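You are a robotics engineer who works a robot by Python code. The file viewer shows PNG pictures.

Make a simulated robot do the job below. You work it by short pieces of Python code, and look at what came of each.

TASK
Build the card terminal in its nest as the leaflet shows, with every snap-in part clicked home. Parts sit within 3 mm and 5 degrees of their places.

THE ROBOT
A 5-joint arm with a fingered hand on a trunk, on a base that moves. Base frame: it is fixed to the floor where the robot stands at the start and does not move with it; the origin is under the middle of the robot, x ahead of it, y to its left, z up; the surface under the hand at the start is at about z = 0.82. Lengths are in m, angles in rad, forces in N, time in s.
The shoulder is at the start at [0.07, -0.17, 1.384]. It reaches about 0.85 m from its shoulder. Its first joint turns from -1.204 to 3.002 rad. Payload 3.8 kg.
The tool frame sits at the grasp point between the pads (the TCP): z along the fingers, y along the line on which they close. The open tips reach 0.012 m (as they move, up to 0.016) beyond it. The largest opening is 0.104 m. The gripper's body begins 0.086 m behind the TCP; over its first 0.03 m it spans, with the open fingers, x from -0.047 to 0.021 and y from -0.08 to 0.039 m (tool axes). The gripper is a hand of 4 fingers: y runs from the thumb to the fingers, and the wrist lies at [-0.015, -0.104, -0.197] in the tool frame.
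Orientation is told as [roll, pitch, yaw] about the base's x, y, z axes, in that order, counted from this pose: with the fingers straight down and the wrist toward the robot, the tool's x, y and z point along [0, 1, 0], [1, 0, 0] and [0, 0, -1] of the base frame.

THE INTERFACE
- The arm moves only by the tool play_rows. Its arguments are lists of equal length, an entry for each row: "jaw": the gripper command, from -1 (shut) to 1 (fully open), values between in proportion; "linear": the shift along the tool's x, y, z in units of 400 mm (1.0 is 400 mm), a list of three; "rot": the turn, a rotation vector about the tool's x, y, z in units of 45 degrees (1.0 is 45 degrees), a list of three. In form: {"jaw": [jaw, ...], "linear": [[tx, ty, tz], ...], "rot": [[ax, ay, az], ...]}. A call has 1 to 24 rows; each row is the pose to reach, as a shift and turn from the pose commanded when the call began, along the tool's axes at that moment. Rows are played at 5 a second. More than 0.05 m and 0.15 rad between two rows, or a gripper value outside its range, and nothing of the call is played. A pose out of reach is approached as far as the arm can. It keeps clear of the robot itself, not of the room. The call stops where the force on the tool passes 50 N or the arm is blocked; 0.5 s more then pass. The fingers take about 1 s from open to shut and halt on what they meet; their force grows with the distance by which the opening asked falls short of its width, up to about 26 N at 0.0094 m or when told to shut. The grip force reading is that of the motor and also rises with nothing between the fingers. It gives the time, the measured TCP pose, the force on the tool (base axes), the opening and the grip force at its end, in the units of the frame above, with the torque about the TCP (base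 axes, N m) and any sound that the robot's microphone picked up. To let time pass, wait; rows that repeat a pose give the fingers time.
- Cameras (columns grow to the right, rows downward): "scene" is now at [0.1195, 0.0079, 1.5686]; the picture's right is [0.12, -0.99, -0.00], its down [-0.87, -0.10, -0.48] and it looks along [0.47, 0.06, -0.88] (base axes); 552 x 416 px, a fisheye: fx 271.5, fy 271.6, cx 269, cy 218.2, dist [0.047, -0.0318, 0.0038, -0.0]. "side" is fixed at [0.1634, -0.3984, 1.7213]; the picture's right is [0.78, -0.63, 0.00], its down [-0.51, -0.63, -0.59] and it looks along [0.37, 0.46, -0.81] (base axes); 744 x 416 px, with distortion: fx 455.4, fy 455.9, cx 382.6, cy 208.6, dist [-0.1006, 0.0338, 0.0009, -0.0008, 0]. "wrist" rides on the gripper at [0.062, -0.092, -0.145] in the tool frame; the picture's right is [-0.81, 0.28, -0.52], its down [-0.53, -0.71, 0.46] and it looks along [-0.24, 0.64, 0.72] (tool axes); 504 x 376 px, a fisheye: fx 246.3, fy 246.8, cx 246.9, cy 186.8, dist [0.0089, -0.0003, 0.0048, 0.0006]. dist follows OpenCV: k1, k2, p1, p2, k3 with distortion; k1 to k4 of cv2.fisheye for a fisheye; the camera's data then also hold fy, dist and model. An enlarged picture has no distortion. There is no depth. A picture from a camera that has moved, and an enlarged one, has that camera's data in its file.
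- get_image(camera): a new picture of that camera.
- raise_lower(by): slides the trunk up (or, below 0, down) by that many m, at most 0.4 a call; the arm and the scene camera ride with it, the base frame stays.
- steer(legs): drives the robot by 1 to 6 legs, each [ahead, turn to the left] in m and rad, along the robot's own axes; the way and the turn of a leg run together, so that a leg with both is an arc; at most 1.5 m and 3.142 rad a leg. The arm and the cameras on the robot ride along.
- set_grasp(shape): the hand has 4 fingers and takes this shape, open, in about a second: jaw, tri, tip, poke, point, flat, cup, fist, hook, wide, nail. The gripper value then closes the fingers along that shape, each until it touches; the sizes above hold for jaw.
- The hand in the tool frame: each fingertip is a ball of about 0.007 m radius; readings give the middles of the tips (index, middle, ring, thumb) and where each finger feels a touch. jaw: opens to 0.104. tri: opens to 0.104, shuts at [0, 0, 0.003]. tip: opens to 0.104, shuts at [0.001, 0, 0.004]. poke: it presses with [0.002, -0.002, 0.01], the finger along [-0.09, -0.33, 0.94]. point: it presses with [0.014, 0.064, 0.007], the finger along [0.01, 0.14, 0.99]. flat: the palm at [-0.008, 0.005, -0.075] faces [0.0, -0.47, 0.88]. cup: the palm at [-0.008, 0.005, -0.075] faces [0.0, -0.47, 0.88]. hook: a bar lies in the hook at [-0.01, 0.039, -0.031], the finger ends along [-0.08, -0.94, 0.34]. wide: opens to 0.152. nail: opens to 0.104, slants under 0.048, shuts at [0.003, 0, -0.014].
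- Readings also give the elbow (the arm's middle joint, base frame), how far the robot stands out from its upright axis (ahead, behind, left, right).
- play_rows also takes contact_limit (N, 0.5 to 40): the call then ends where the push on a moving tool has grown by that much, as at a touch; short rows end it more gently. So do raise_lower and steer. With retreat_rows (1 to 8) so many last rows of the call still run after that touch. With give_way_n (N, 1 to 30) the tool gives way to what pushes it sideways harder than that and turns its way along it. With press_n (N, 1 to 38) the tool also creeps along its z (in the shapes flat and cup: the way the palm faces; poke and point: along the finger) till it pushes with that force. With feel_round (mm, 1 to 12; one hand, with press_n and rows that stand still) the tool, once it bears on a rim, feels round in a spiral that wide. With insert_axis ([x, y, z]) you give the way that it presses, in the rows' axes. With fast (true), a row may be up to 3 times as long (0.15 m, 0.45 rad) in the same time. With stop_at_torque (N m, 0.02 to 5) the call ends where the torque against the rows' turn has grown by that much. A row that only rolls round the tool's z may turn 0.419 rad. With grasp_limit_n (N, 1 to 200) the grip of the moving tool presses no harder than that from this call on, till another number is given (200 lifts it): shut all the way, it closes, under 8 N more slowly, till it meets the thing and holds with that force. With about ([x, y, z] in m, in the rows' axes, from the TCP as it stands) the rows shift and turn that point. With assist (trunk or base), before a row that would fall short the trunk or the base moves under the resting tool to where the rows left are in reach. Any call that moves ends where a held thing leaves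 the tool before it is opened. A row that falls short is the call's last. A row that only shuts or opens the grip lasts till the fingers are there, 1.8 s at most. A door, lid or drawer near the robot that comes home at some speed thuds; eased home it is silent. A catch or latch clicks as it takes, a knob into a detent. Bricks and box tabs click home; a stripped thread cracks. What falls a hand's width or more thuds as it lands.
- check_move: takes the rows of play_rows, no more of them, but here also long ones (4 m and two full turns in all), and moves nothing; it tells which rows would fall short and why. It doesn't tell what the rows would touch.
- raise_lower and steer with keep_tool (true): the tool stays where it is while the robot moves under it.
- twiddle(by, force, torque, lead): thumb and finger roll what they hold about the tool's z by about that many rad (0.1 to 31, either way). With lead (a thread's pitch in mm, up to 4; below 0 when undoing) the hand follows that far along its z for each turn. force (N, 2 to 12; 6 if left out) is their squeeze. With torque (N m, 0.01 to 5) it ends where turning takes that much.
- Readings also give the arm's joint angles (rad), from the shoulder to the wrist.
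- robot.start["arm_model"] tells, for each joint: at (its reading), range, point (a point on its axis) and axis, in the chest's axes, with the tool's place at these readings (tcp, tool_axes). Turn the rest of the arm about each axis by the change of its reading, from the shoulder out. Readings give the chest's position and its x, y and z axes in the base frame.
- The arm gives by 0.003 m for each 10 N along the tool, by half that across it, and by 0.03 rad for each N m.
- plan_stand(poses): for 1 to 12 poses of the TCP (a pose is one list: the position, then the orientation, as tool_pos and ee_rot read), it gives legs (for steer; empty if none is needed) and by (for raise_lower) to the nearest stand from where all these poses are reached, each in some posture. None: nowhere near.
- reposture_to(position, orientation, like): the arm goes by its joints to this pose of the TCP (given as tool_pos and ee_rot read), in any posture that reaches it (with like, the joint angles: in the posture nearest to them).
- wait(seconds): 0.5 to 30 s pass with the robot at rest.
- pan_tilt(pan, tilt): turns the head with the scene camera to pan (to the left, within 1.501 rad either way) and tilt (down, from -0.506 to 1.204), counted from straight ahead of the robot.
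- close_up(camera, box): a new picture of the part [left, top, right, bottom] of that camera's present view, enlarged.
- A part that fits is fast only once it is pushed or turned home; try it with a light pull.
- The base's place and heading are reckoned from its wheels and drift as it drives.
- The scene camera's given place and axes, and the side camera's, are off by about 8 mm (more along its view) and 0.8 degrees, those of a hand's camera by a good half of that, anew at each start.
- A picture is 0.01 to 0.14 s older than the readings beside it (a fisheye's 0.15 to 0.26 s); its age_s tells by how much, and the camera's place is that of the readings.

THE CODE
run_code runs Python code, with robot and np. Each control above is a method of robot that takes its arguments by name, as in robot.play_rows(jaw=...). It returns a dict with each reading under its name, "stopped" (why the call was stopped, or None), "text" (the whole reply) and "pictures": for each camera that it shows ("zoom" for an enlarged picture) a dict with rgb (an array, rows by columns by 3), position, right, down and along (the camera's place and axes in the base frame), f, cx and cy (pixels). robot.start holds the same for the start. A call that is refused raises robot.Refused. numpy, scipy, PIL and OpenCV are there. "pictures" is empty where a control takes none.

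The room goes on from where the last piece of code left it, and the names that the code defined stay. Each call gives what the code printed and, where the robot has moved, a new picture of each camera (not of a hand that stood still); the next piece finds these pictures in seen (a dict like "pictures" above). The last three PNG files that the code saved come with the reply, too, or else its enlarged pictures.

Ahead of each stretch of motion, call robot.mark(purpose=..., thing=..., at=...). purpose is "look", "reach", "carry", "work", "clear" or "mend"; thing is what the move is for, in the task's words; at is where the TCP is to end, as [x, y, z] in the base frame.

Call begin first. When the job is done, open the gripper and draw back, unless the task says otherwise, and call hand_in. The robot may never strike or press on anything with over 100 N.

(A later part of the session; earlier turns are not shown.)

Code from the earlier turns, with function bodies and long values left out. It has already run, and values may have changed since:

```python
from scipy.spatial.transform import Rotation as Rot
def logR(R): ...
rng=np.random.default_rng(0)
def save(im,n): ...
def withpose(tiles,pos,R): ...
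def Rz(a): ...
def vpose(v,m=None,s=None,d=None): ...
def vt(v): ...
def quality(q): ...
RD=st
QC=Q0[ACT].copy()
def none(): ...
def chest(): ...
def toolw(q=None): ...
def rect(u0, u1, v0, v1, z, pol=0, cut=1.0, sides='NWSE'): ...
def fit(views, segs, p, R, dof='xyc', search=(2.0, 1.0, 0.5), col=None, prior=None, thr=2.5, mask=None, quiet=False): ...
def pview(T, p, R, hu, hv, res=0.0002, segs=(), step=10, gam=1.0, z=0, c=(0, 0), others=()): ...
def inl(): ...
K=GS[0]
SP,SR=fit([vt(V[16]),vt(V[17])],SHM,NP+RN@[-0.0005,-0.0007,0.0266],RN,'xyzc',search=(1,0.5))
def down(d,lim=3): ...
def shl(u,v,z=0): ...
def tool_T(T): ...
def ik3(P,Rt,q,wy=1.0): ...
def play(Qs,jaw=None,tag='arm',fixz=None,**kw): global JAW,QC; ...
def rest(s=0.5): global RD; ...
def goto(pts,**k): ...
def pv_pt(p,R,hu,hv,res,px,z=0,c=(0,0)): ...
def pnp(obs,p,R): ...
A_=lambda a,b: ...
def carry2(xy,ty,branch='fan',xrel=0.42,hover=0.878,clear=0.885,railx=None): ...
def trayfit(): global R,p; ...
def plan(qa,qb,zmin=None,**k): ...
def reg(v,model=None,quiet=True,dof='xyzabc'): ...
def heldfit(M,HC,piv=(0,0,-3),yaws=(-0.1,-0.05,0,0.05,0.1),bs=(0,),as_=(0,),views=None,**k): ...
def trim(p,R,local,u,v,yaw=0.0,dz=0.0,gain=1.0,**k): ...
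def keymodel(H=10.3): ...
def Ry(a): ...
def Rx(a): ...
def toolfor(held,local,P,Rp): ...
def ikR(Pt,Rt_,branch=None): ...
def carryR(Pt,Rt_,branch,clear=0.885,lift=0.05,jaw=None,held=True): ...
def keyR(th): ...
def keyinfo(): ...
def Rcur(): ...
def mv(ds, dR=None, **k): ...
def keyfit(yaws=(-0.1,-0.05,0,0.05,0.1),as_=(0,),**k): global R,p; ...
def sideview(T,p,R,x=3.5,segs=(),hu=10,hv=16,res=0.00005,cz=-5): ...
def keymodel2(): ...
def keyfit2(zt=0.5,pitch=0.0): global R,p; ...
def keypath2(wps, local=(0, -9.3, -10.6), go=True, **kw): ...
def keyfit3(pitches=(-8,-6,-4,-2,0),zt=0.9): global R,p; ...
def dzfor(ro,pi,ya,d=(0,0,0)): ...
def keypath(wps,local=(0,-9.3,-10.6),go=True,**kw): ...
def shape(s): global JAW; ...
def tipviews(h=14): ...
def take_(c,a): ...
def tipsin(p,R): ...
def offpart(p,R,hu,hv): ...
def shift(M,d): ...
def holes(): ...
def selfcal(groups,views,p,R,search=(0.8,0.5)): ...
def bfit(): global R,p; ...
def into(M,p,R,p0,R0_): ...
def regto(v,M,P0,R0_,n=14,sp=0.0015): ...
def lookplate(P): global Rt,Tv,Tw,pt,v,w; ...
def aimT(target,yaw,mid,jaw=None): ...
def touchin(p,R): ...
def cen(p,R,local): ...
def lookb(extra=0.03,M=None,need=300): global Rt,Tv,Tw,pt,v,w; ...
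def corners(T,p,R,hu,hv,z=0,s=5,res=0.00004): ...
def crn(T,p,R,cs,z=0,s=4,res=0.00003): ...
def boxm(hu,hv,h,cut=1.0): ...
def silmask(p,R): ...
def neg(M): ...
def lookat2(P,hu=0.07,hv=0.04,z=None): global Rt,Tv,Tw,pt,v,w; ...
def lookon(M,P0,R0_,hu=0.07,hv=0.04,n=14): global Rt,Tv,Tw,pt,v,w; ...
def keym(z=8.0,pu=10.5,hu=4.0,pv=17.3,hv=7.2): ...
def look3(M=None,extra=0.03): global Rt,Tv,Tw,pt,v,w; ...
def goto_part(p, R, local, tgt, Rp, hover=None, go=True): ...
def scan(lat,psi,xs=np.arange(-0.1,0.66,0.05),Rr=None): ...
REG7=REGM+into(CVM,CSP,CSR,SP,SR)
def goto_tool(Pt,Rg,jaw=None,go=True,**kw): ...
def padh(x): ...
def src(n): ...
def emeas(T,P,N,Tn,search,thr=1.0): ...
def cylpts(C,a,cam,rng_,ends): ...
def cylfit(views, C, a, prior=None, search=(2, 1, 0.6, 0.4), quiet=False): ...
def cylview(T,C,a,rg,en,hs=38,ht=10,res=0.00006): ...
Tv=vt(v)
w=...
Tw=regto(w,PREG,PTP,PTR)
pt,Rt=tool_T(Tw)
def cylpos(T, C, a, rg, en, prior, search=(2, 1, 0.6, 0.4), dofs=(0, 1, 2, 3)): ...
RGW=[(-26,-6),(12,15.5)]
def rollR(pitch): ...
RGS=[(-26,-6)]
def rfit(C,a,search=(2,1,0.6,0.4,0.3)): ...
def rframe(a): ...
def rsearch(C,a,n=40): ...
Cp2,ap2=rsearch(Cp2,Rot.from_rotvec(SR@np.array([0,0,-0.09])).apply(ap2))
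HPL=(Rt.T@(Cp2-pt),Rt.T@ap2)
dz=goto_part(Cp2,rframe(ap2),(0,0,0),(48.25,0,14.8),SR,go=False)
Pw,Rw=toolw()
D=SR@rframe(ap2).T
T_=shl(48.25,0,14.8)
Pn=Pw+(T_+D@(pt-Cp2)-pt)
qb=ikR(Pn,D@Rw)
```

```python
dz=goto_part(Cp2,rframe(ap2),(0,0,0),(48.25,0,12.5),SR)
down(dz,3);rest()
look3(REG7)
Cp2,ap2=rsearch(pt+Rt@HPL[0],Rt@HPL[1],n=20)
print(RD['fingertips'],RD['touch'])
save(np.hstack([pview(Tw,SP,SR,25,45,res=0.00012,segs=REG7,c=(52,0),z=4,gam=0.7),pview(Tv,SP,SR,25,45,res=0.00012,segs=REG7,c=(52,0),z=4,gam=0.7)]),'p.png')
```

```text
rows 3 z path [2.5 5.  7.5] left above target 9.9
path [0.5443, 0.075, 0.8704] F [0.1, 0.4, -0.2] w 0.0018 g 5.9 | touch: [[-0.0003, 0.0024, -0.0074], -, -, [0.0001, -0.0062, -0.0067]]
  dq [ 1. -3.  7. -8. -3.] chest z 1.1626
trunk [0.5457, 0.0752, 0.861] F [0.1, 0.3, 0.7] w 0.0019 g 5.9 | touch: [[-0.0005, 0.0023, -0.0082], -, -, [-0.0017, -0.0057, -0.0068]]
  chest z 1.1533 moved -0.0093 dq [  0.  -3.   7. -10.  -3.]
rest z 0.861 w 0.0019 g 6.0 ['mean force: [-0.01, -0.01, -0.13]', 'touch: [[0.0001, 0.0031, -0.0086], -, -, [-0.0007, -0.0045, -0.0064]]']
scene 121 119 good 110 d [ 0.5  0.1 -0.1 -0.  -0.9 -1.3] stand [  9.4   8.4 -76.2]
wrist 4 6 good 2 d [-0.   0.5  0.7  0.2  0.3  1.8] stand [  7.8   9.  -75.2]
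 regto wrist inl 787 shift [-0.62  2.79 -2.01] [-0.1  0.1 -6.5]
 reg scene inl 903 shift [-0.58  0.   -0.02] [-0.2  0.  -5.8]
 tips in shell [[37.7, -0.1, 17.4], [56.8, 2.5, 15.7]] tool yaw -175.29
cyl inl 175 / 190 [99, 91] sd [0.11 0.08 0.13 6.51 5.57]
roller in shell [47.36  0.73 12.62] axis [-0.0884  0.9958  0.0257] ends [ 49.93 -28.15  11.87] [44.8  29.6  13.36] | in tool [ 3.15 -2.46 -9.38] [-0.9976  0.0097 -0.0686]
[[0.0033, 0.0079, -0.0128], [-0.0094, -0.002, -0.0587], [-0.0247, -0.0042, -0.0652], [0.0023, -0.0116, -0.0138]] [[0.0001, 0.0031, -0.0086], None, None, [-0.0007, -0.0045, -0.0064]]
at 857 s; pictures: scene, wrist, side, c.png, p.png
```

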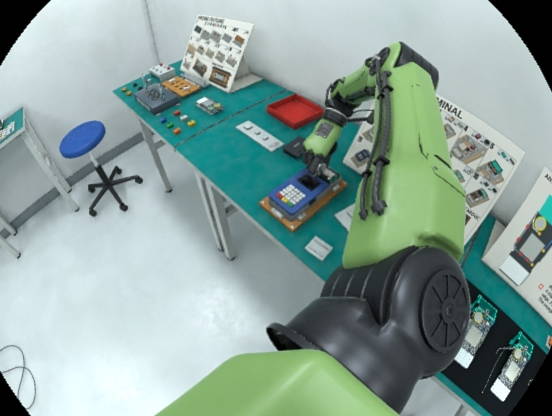

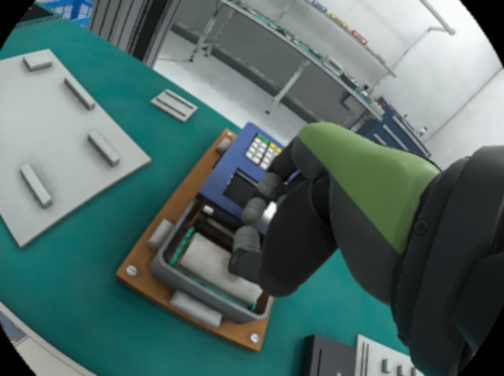

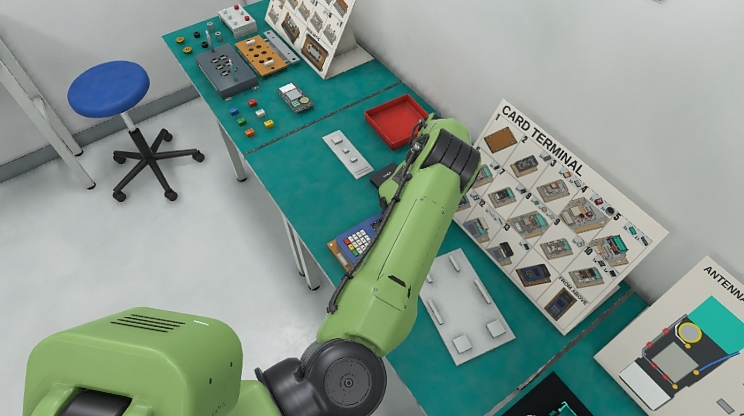

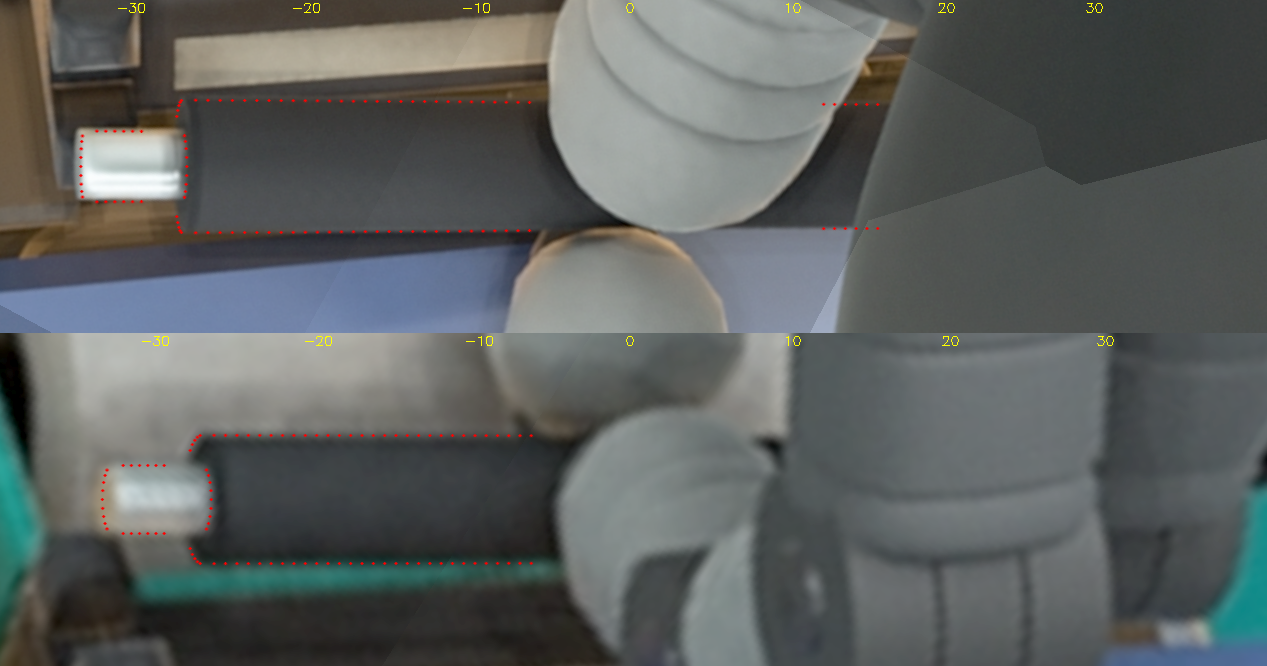

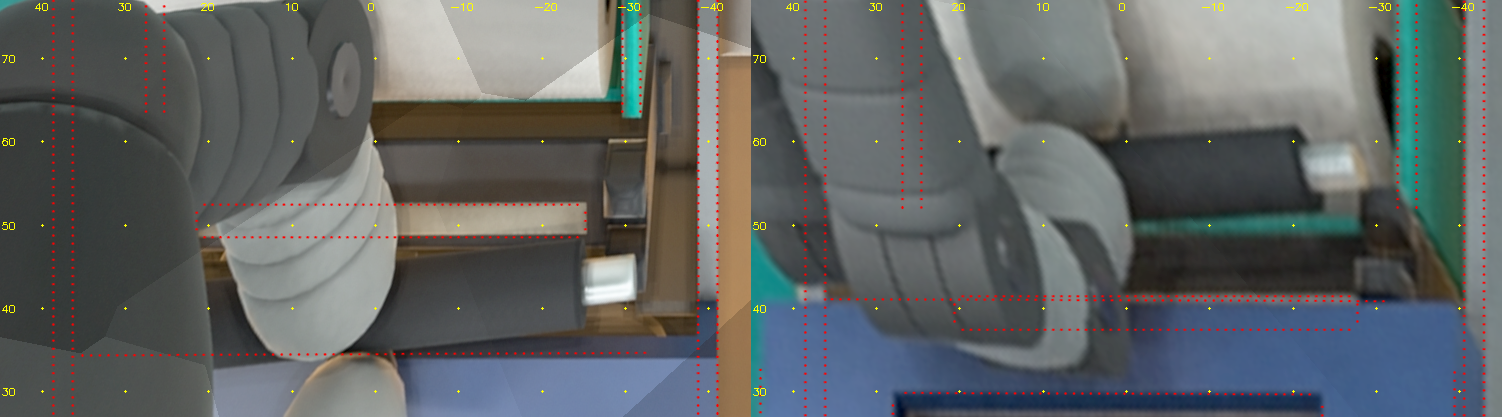

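```python
def goto3(p,R,local,tgt,Rp,n=None,jaw=None,go=True,**kw):
    Pw,Rw=toolw();D=Rp@R.T;B=p+R@(np.array(local)*K/1000);T=shl(*tgt);c,Rc=chest();rv=logR(D)
    n=n or max(1,int(np.ceil(max(np.linalg.norm(rv)/0.025,np.linalg.norm(T-B)/0.004))));Qs=[];q=QC
    for i in range(n):
        s=(i+1)/n;Ds=Rot.from_rotvec(rv*s).as_matrix();Pn=Pw+(B+(T-B)*s+Ds@(pt-B)-pt);q=ik3(Rc.T@(Pn-c),Rc.T@Ds@Rw,q);Qs.append(q)
    print('rows',n,'turn left over (shell, deg)',np.round(np.degrees(SR.T@logR(toolw(q)[1]@(D@Rw).T)),2),'margin %.3f'%quality(q)[2])
    if go:
        r=play(Qs,jaw,'path',**kw);return r
HPL=(Rt.T@(Cp2-pt),Rt.T@ap2)
goto3(Cp2,rframe(ap2),(0,0,0),(48.25,0,10.2),SR,contact_limit=2.5);rest()
look3(REG7)
Cp2,ap2=rsearch(pt+Rt@HPL[0],Rt@HPL[1],n=20)
print(RD['fingertips'],RD['touch'])
save(np.hstack([pview(Tw,SP,SR,25,45,res=0.00012,segs=REG7,c=(52,0),z=4,gam=0.7),pview(Tv,SP,SR,25,45,res=0.00012,segs=REG7,c=(52,0),z=4,gam=0.7)]),'p.png')
```

```text
rows 4 turn left over (shell, deg) [ 0.2  -0.54 -0.03] margin 0.068
path [0.5462, 0.0732, 0.8591] F [1.0, 0.1, -0.3] w 0.0019 g 6.0 | touch: [[0.0004, 0.0019, -0.0073], -, -, [-0.0019, -0.0048, -0.0066]]
  dq [-3. -2.  5. -6. -9.] chest z 1.1534
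rest z 0.8591 w 0.0019 g 6.2 ['mean force: [-0.09, 0.12, -0.15]', 'touch: [[0.0001, 0.0023, -0.0083], -, -, [-0.001, -0.005, -0.007]]']
scene 119 118 good 105 d [ 0.6  0.3 -0.2 -0.  -0.8 -1.1] stand [  9.2   8.6 -76.3]
wrist 7 5 good 4 d [-0.1  1.2  1.4 -0.1  0.6  1. ] stand [  9.1   9.1 -77.1]
 regto wrist inl 649 shift [ 0.3   1.69 -0.97] [-0.1 -0.2 -8.4]
 reg scene inl 881 shift [-0.69  0.09  0.01] [-0.1 -0.1 -4.3]
 tips in shell [[38.5, -0.3, 14.4], [57.4, 0.4, 14.3]] tool yaw 179.69
cyl inl 125 / 144 [105, 39] sd [ 0.25  0.11  0.32 13.06 10.46]
roller in shell [50.94 -0.79 12.74] axis [0.0396 0.9974 0.0604] ends [ 49.79 -29.72  10.99] [52.09 28.13 14.49] | in tool [  3.77  -4.73 -12.81] [-0.991  -0.0261 -0.1315]
[[0.0033, 0.0079, -0.0128], [-0.0094, -0.002, -0.0587], [-0.0247, -0.0042, -0.0652], [0.0027, -0.011, -0.0153]] [[0.0001, 0.0023, -0.0083], None, None, [-0.001, -0.005, -0.007]]
at 859 s; pictures: scene, wrist, side, c.png, p.png
```

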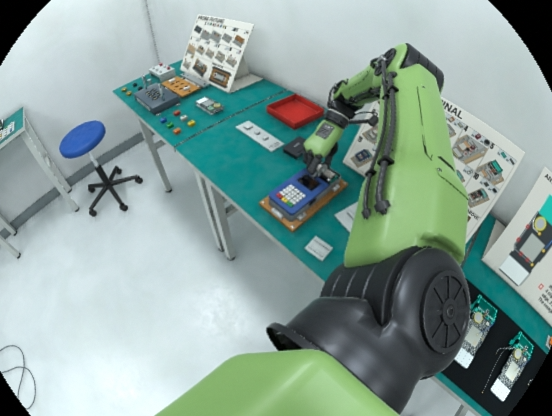

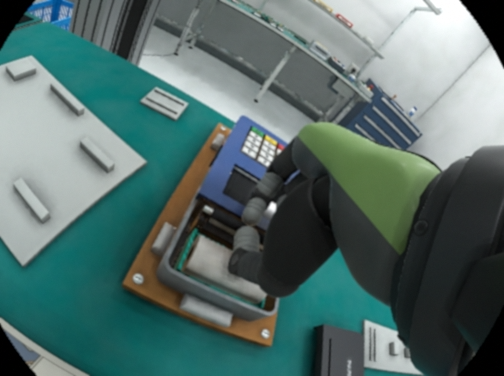

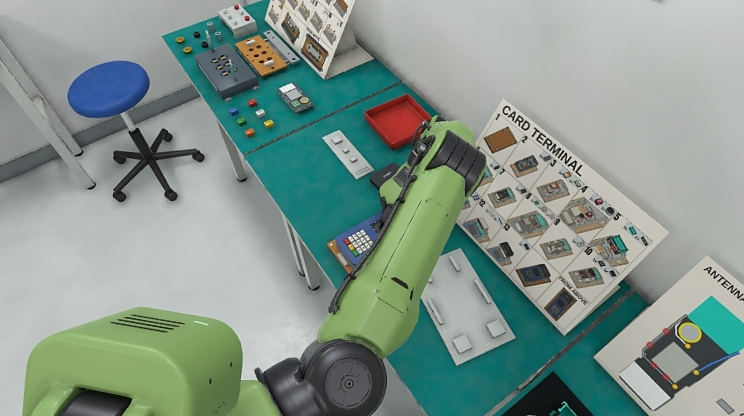

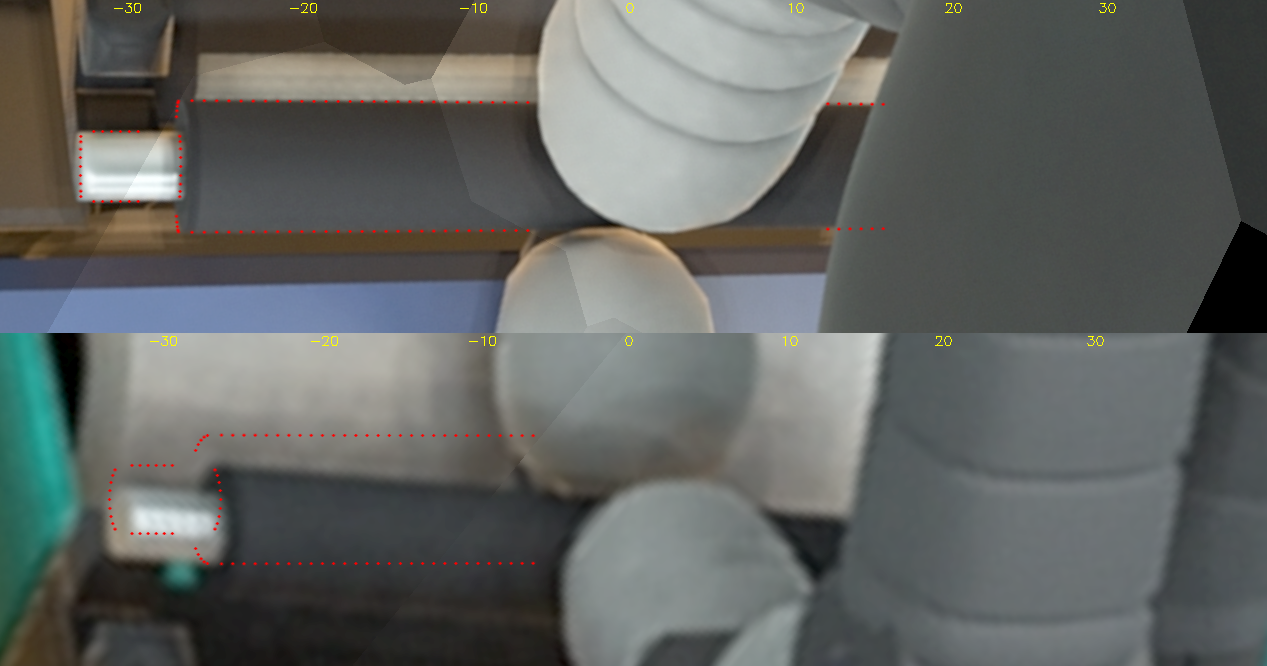

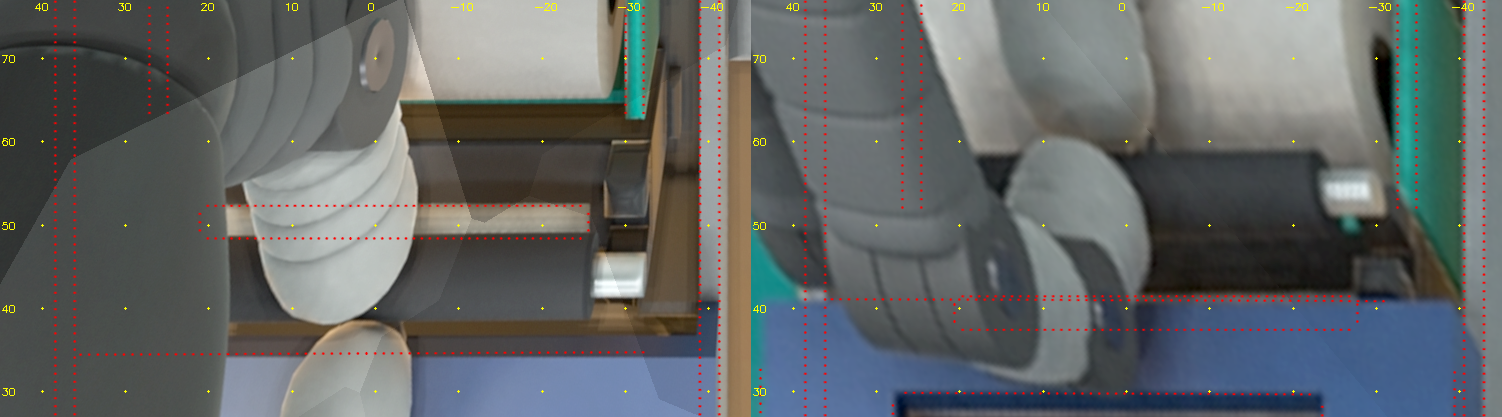

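```python
RGS=[(-26,-6),(12,15)]
for z0,u0 in ((10.2,48.25),(9.6,48.2),(10.5,48.8)):
    Cp2,ap2=rfit(shl(u0,-0.3,z0),SR[:,1].copy(),search=(0.8,0.6,0.4,0.3))
```

```text
cyl inl 121 / 165 [98, 67] sd [0.11 0.09 0.14 6.31 5.18]
roller in shell [48.62 -0.36  9.79] axis [-0.0083  1.      0.0014] ends [ 48.86 -29.36   9.75] [48.38 28.64  9.83] | in tool [ 3.13 -2.8  -9.59] [-0.9977  0.0136 -0.067 ]
cyl inl 121 / 165 [98, 67] sd [0.12 0.09 0.14 6.5  5.33]
roller in shell [48.62 -0.36  9.79] axis [-0.0082  1.      0.0016] ends [ 48.86 -29.36   9.75] [48.39 28.64  9.84] | in tool [ 3.13 -2.8  -9.59] [-0.9976  0.0135 -0.0672]
cyl inl 121 / 168 [101, 67] sd [0.14 0.09 0.18 7.75 6.33]
roller in shell [48.65 -0.37  9.84] axis [-0.0066  1.      0.0033] ends [ 48.85 -29.37   9.74] [48.46 28.62  9.93] | in tool [ 3.15 -2.83 -9.64] [-0.9975  0.0121 -0.0691]
at 859 s; pictures: c.png
```

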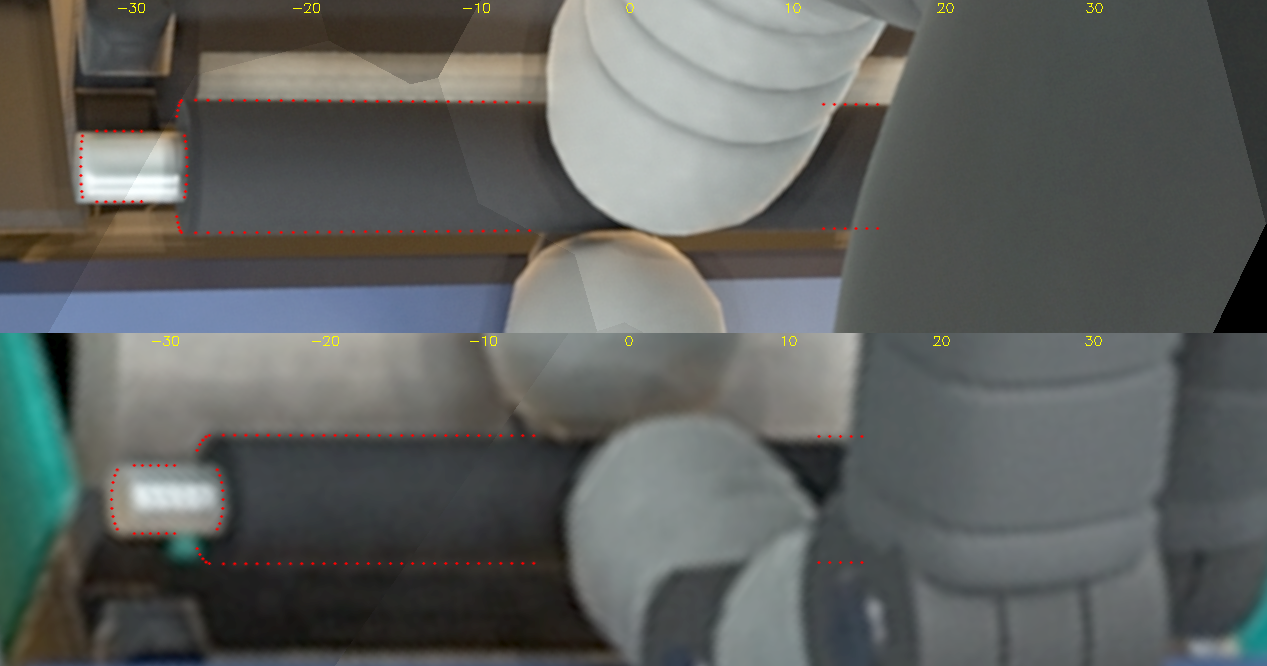

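```python
fk_=rect(41.2,46.0,-32.2,-27.4,4,0,0)+rect(50.5,55.3,-32.2,-27.4,4,0,0)+rect(41.2,46.0,27.4,32.2,4,0,0)+rect(50.5,55.3,27.4,32.2,4,0,0)
save(np.hstack([pview(Tw,SP,SR,14,9,res=0.00004,segs=fk_,c=(49,-29),z=4,gam=0.55,step=2),pview(Tv,SP,SR,14,9,res=0.00004,segs=fk_,c=(49,-29),z=4,gam=0.55,step=2),pview(Tv,SP,SR,14,9,res=0.00004,segs=fk_,c=(49,29),z=4,gam=0.55,step=2)]),'p.png')
```

```text
at 859 s; pictures: p.png
```

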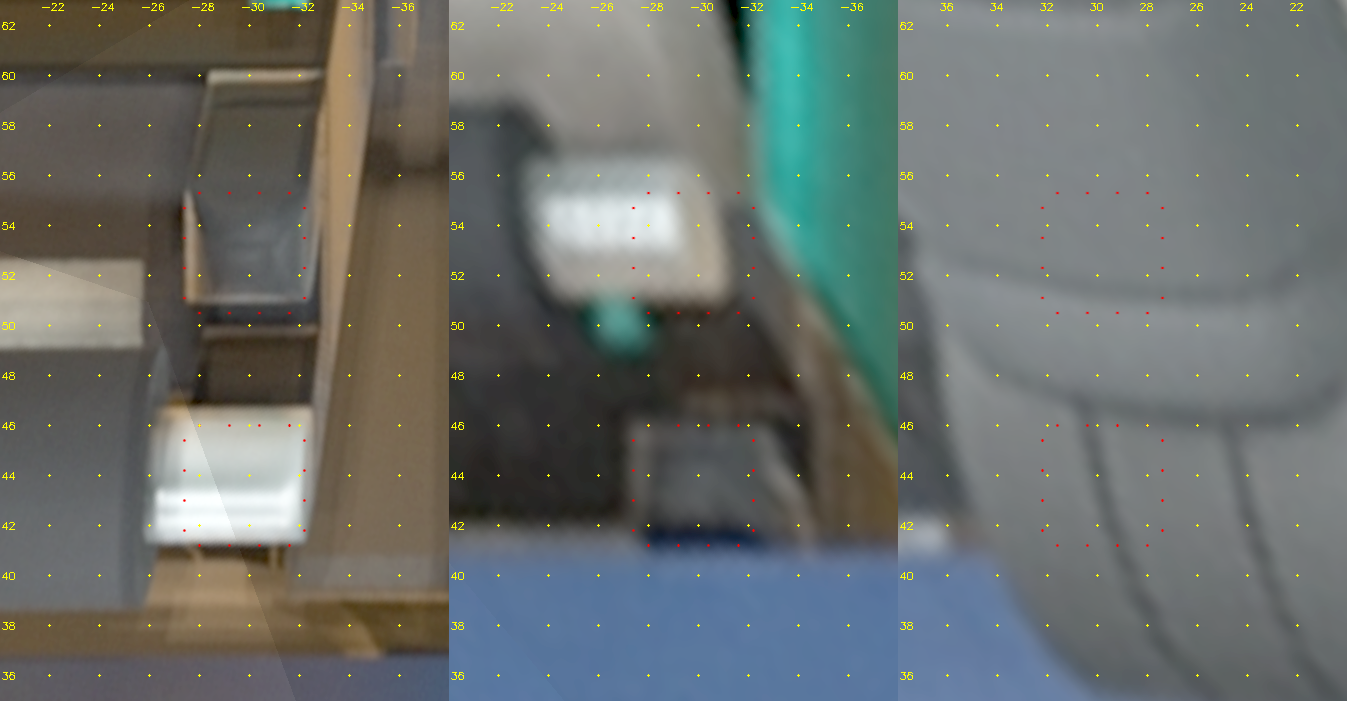

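```python
HPL=(Rt.T@(Cp2-pt),Rt.T@ap2)
mv([(-0.2,0.45,-0.6)],contact_limit=2.5);rest()
look3(REG7)
Cp2,ap2=rfit(pt+Rt@HPL[0],Rt@HPL[1],search=(0.8,0.6,0.4,0.3))
print(RD['fingertips'],RD['touch'])
```

```text
tilt max 8.4 1 rows
path [0.5455, 0.0727, 0.8565] F [0.4, -0.4, 0.9] w 0.0018 g 6.0 | touch: [[-0.0005, 0.0031, -0.0078], -, -, [-0.0011, -0.0041, -0.0062]]
  dq [ -5.  -3.   3.  -6. -10.] chest z 1.1534
rest z 0.8563 w 0.0018 g 5.8 ['mean force: [0.13, 0.43, -0.47]', 'touch: [[0.0001, 0.0028, -0.0083], -, -, [-0.0008, -0.0053, -0.0068]]']
scene 121 118 good 110 d [ 0.4  0.1 -0.1 -0.  -0.9 -1.3] stand [  9.4   8.5 -76.2]
wrist 7 7 good 5 d [ 0.1  1.   1.4 -0.3  0.7  1.1] stand [  9.3   8.9 -77. ]
 regto wrist inl 649 shift [ 0.32  1.91 -1.24] [-0.1 -0.  -8.3]
 reg scene inl 893 shift [-0.57  0.01 -0.03] [-0.2  0.  -6.2]
 tips in shell [[38.7, -0.5, 13.3], [57.6, 0.2, 13.3]] tool yaw 179.74
cyl inl 123 / 147 [100, 47] sd [0.09 0.1  0.11 5.76 4.8 ]
roller in shell [48.72 -0.74  9.  ] axis [ 0.0005  0.9997 -0.0237] ends [ 48.7  -29.73   9.69] [48.73 28.26  8.32] | in tool [ 3.33 -2.65 -9.8 ] [-0.9991  0.0007 -0.0433]
[[0.0033, 0.0079, -0.0128], [-0.0094, -0.002, -0.0587], [-0.0247, -0.0042, -0.0652], [0.0027, -0.011, -0.0153]] [[0.0001, 0.0028, -0.0083], None, None, [-0.0008, -0.0053, -0.0068]]
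at 861 s; pictures: scene, wrist, side, c.png
```

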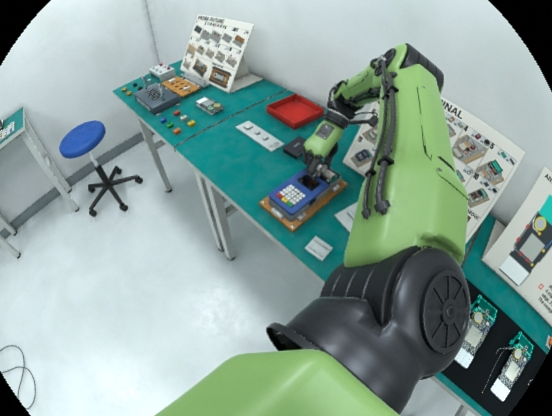

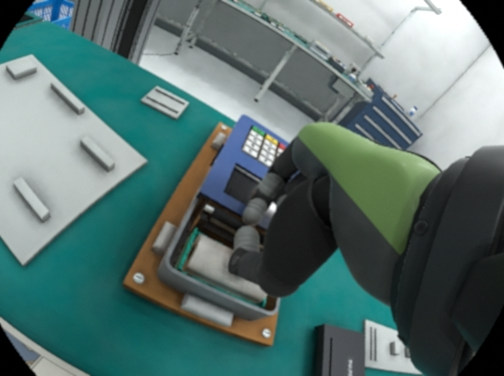

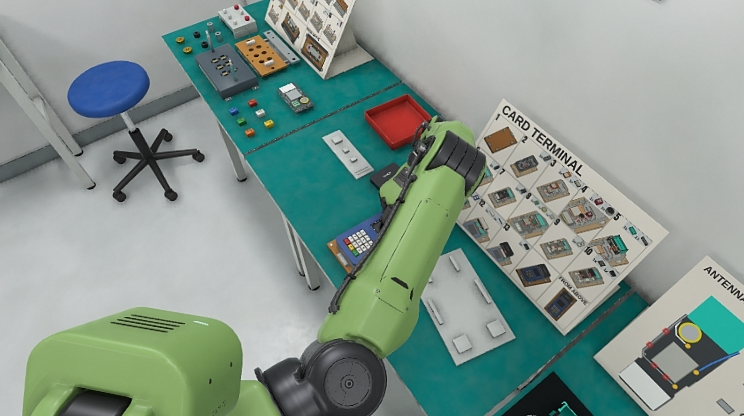

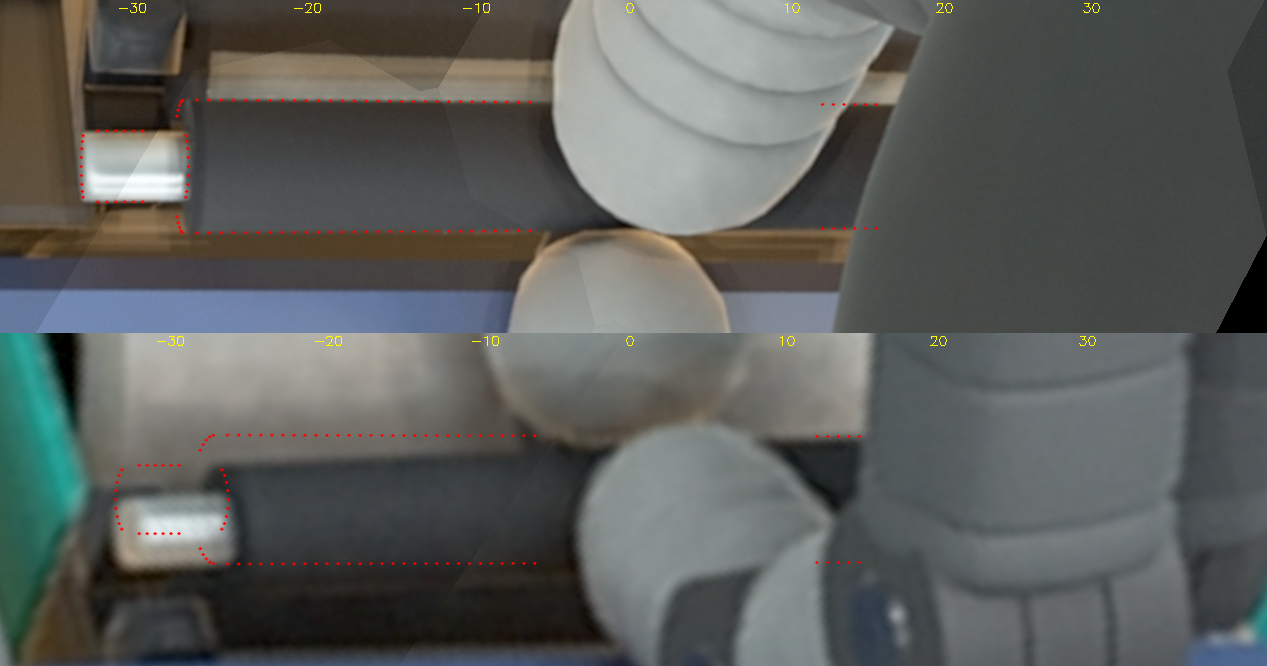

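```python
def regto2(v,M,P0,R0_,n=60,sp=0.0018,top=5):
    T=vt(v);res=[];pr=dict(x=0.003,y=0.003,z=0.003,a=0.0015,b=0.0015,c=0.004)
    for i in range(n):
        try: q=fit([T],M,P0+rng.normal(size=3)*sp*(i>0),R0_@Rz(-0.007),'xyzabc',search=(1.5,1.0,0.6,0.4),prior=pr,quiet=True)
        except Exception as e: continue
        res.append((inl(),)+q)
    res.sort(key=lambda x:-x[0])
    for r in res[:top]: print(' inl',r[0],'shift',np.round(R0_.T@(r[1]-P0)*1000,2),np.round(logR(R0_.T@r[2])*1000,1))
    p,R=res[0][1:];D=R0_@R.T;pc,Rc=vpose(v);return withpose(v['tiles'],P0+D@(pc-p),D@Rc)
Tw=regto2(w,REG7,SP,SR);pt,Rt=tool_T(Tw)
print('tool in shell (camera)',np.round((pt-SP)@SR/K*1000,2),' (arm)',np.round((toolw()[0]-SP)@SR/K*1000,2))
for z0,u0,sl in ((7.5,47.8,0.0),(8,48,0.02)):
    Cp2,ap2=rfit(shl(u0,-0.3,z0),SR[:,1]+sl*SR[:,2],search=(1.0,0.8,0.6,0.4,0.3))
save(np.hstack([pview(Tw,SP,SR,60,48,res=0.00015,segs=REG7,c=(40,0),z=0,gam=0.7),pview(Tv,SP,SR,60,48,res=0.00015,segs=REG7,c=(40,0),z=0,gam=0.7)]),'p.png')
```

```text
inl 644 shift [ 0.32  1.92 -1.25] [-0.3 -0.2 -8.6]
 inl 641 shift [ 0.32  1.92 -1.25] [-0.3 -0.2 -8.6]
 inl 636 shift [ 0.33  1.92 -1.23] [-0.3 -0.2 -8.6]
 inl 630 shift [ 0.33  1.92 -1.23] [-0.3 -0.2 -8.6]
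 inl 629 shift [ 0.34  1.91 -1.23] [-0.3 -0.2 -8.6]
tool in shell (camera) [44.83  1.93 -0.49]  (arm) [47.12  4.97  2.01]
cyl inl 145 / 174 [106, 68] sd [0.08 0.1  0.1  4.72 3.95]
roller in shell [48.34 -0.46  8.55] axis [0.0279 0.9996 0.0096] ends [ 47.53 -29.44   8.28] [49.15 28.53  8.83] | in tool [ 3.02 -2.33 -9.32] [-0.9966 -0.0223 -0.0797]
cyl inl 144 / 174 [106, 68] sd [0.08 0.1  0.1  4.7  3.93]
roller in shell [48.34 -0.46  8.55] axis [0.0278 0.9996 0.0096] ends [ 47.53 -29.45   8.28] [49.15 28.53  8.83] | in tool [ 3.02 -2.33 -9.32] [-0.9966 -0.0223 -0.0796]
at 861 s; pictures: c.png, p.png
```

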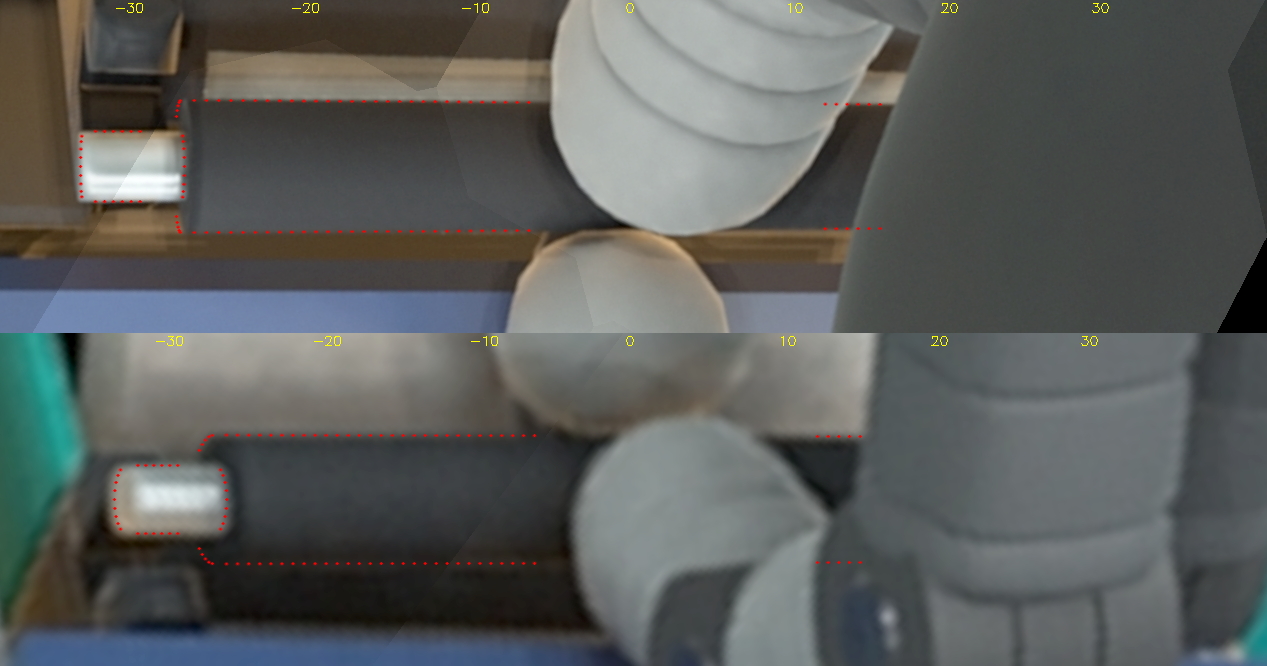

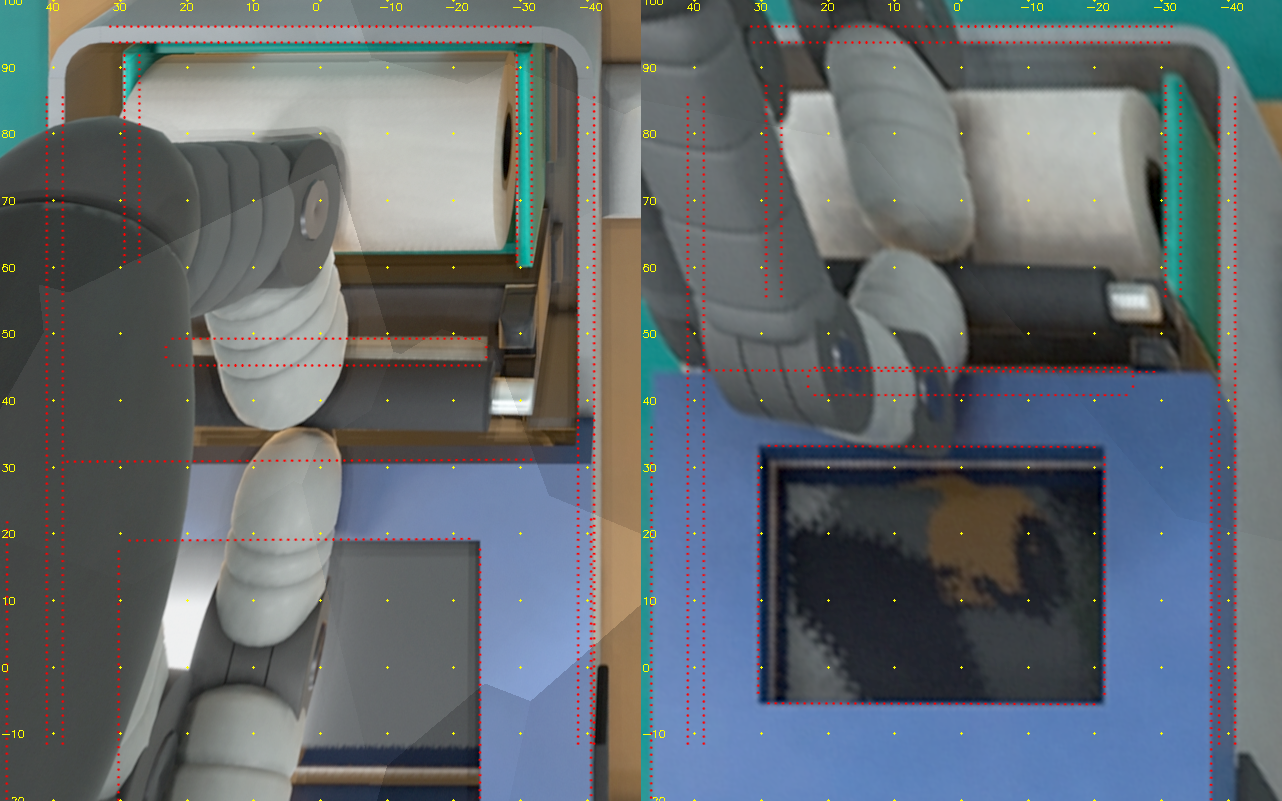

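```python
HPL=(Rt.T@(Cp2-pt),Rt.T@ap2)
mv([(0.0,0.6,0.3)],contact_limit=2.5);rest()
look3(REG7)
Cp2,ap2=rfit(pt+Rt@HPL[0],Rt@HPL[1],search=(1.0,0.8,0.6,0.4,0.3))
print(RD['fingertips'],RD['touch'])
```

```text
tilt max 8.3 1 rows
path [0.5456, 0.0749, 0.8574] F [0.3, 0.6, -0.5] w 0.0018 g 6.3 | touch: [[0.0002, 0.0033, -0.0076], -, -, [-0.0003, -0.0053, -0.0065]]
  dq [-1.  0. -4.  6. -3.] chest z 1.1498
rest z 0.8578 w 0.0018 g 6.1 ['mean force: [0.18, 0.06, 0.17]', 'touch: [[-0.0008, 0.0035, -0.008], -, -, [-0.0006, -0.0044, -0.0068]]']
scene 121 120 good 108 d [ 0.8  0.1 -0.1 -0.  -0.8 -1.1] stand [  9.4   8.2 -75.9]
wrist 8 8 good 6 d [0.6 2.1 2.  0.2 0.7 1.6] stand [  8.7   9.1 -76.4]
 regto wrist inl 636 shift [-0.    2.19 -1.85] [-0.1  0.  -7.8]
 reg scene inl 874 shift [-0.6   0.01  0.03] [-0.  -0.  -5.7]
 tips in shell [[39.1, 0.6, 14.1], [58.0, 1.3, 14.0]] tool yaw 179.69
cyl inl 155 / 176 [107, 69] sd [0.08 0.1  0.1  4.67 3.97]
roller in shell [48.4   0.59  8.93] axis [0.0277 0.9996 0.0062] ends [ 47.6  -28.39   8.75] [49.2  29.58  9.11] | in tool [ 3.03 -2.06 -8.91] [-0.9966 -0.0213 -0.079 ]
[[0.0033, 0.0079, -0.0128], [-0.0094, -0.002, -0.0587], [-0.0247, -0.0042, -0.0652], [0.0027, -0.011, -0.0153]] [[-0.0008, 0.0035, -0.008], None, None, [-0.0006, -0.0044, -0.0068]]
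at 862 s; pictures: scene, wrist, side, c.png
```

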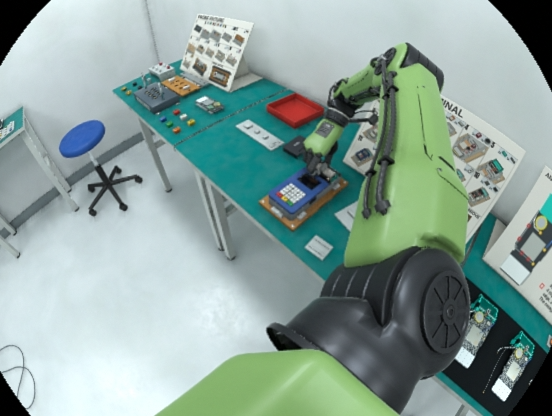

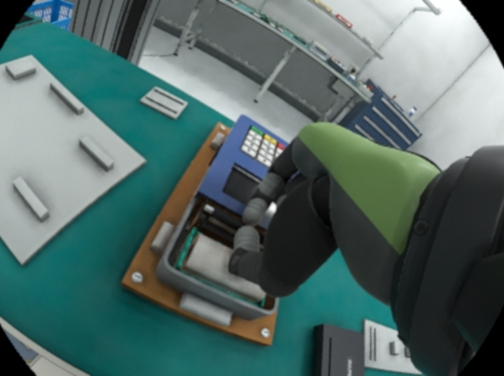

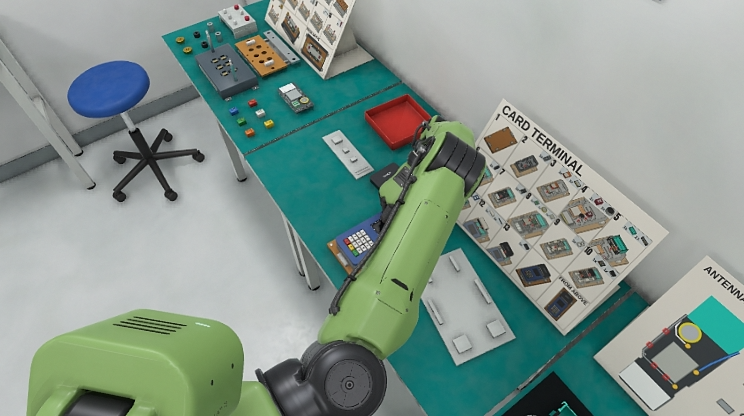

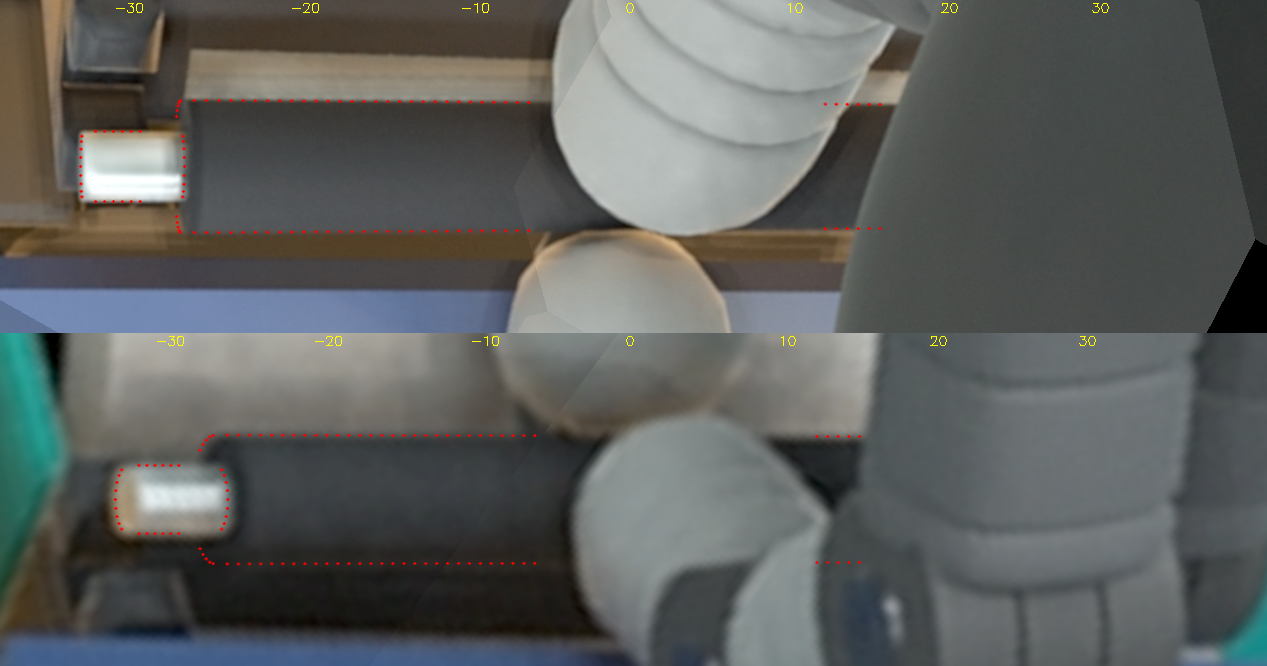

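```python
HPL=(Rt.T@(Cp2-pt),Rt.T@ap2)
mv([(0.0,-0.4,-0.1)],contact_limit=2.5);rest()
look3(REG7)
Cp2,ap2=rfit(pt+Rt@HPL[0],Rt@HPL[1],search=(1.0,0.8,0.6,0.4,0.3))
print(RD['fingertips'],RD['touch'])
```

```text
tilt max 8.3 1 rows
path [0.5454, 0.0744, 0.8578] F [-0.2, 0.1, 0.8] w 0.0018 g 6.6 | touch: [[-0.0003, 0.0026, -0.0084], -, -, [-0.001, -0.005, -0.0069]]
  dq [-1. -1. -4.  8. -3.] chest z 1.1499
rest z 0.8579 w 0.0018 g 6.3 ['mean force: [-0.01, 0.17, -0.1]', 'touch: [[0.0004, 0.0026, -0.0082], -, -, [-0.0009, -0.0047, -0.0073]]']
scene 120 119 good 105 d [ 0.8  0.1 -0.  -0.  -0.8 -1.1] stand [  9.4   8.2 -75.9]
wrist 8 8 good 6 d [0.6 2.1 1.9 0.2 0.6 1.5] stand [  8.7   9.1 -76.3]
 regto wrist inl 674 shift [ 0.15  2.07 -1.52] [-0.2 -0.  -7.6]
 reg scene inl 869 shift [-0.59  0.07  0.04] [ 0.  -0.1 -4.7]
 tips in shell [[39.0, 0.6, 13.8], [57.9, 1.3, 13.7]] tool yaw 179.68
cyl inl 147 / 171 [106, 65] sd [0.13 0.09 0.15 6.8  5.7 ]
roller in shell [48.54  0.53  8.99] axis [0.0296 0.9995 0.0096] ends [ 47.68 -28.46   8.72] [49.4  29.51  9.27] | in tool [ 3.09 -2.29 -9.26] [-0.9963 -0.0226 -0.0824]
[[0.0033, 0.0079, -0.0128], [-0.0094, -0.002, -0.0587], [-0.0247, -0.0042, -0.0652], [0.0027, -0.011, -0.0153]] [[0.0004, 0.0026, -0.0082], None, None, [-0.0009, -0.0047, -0.0073]]
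at 863 s; pictures: scene, wrist, side, c.png
```

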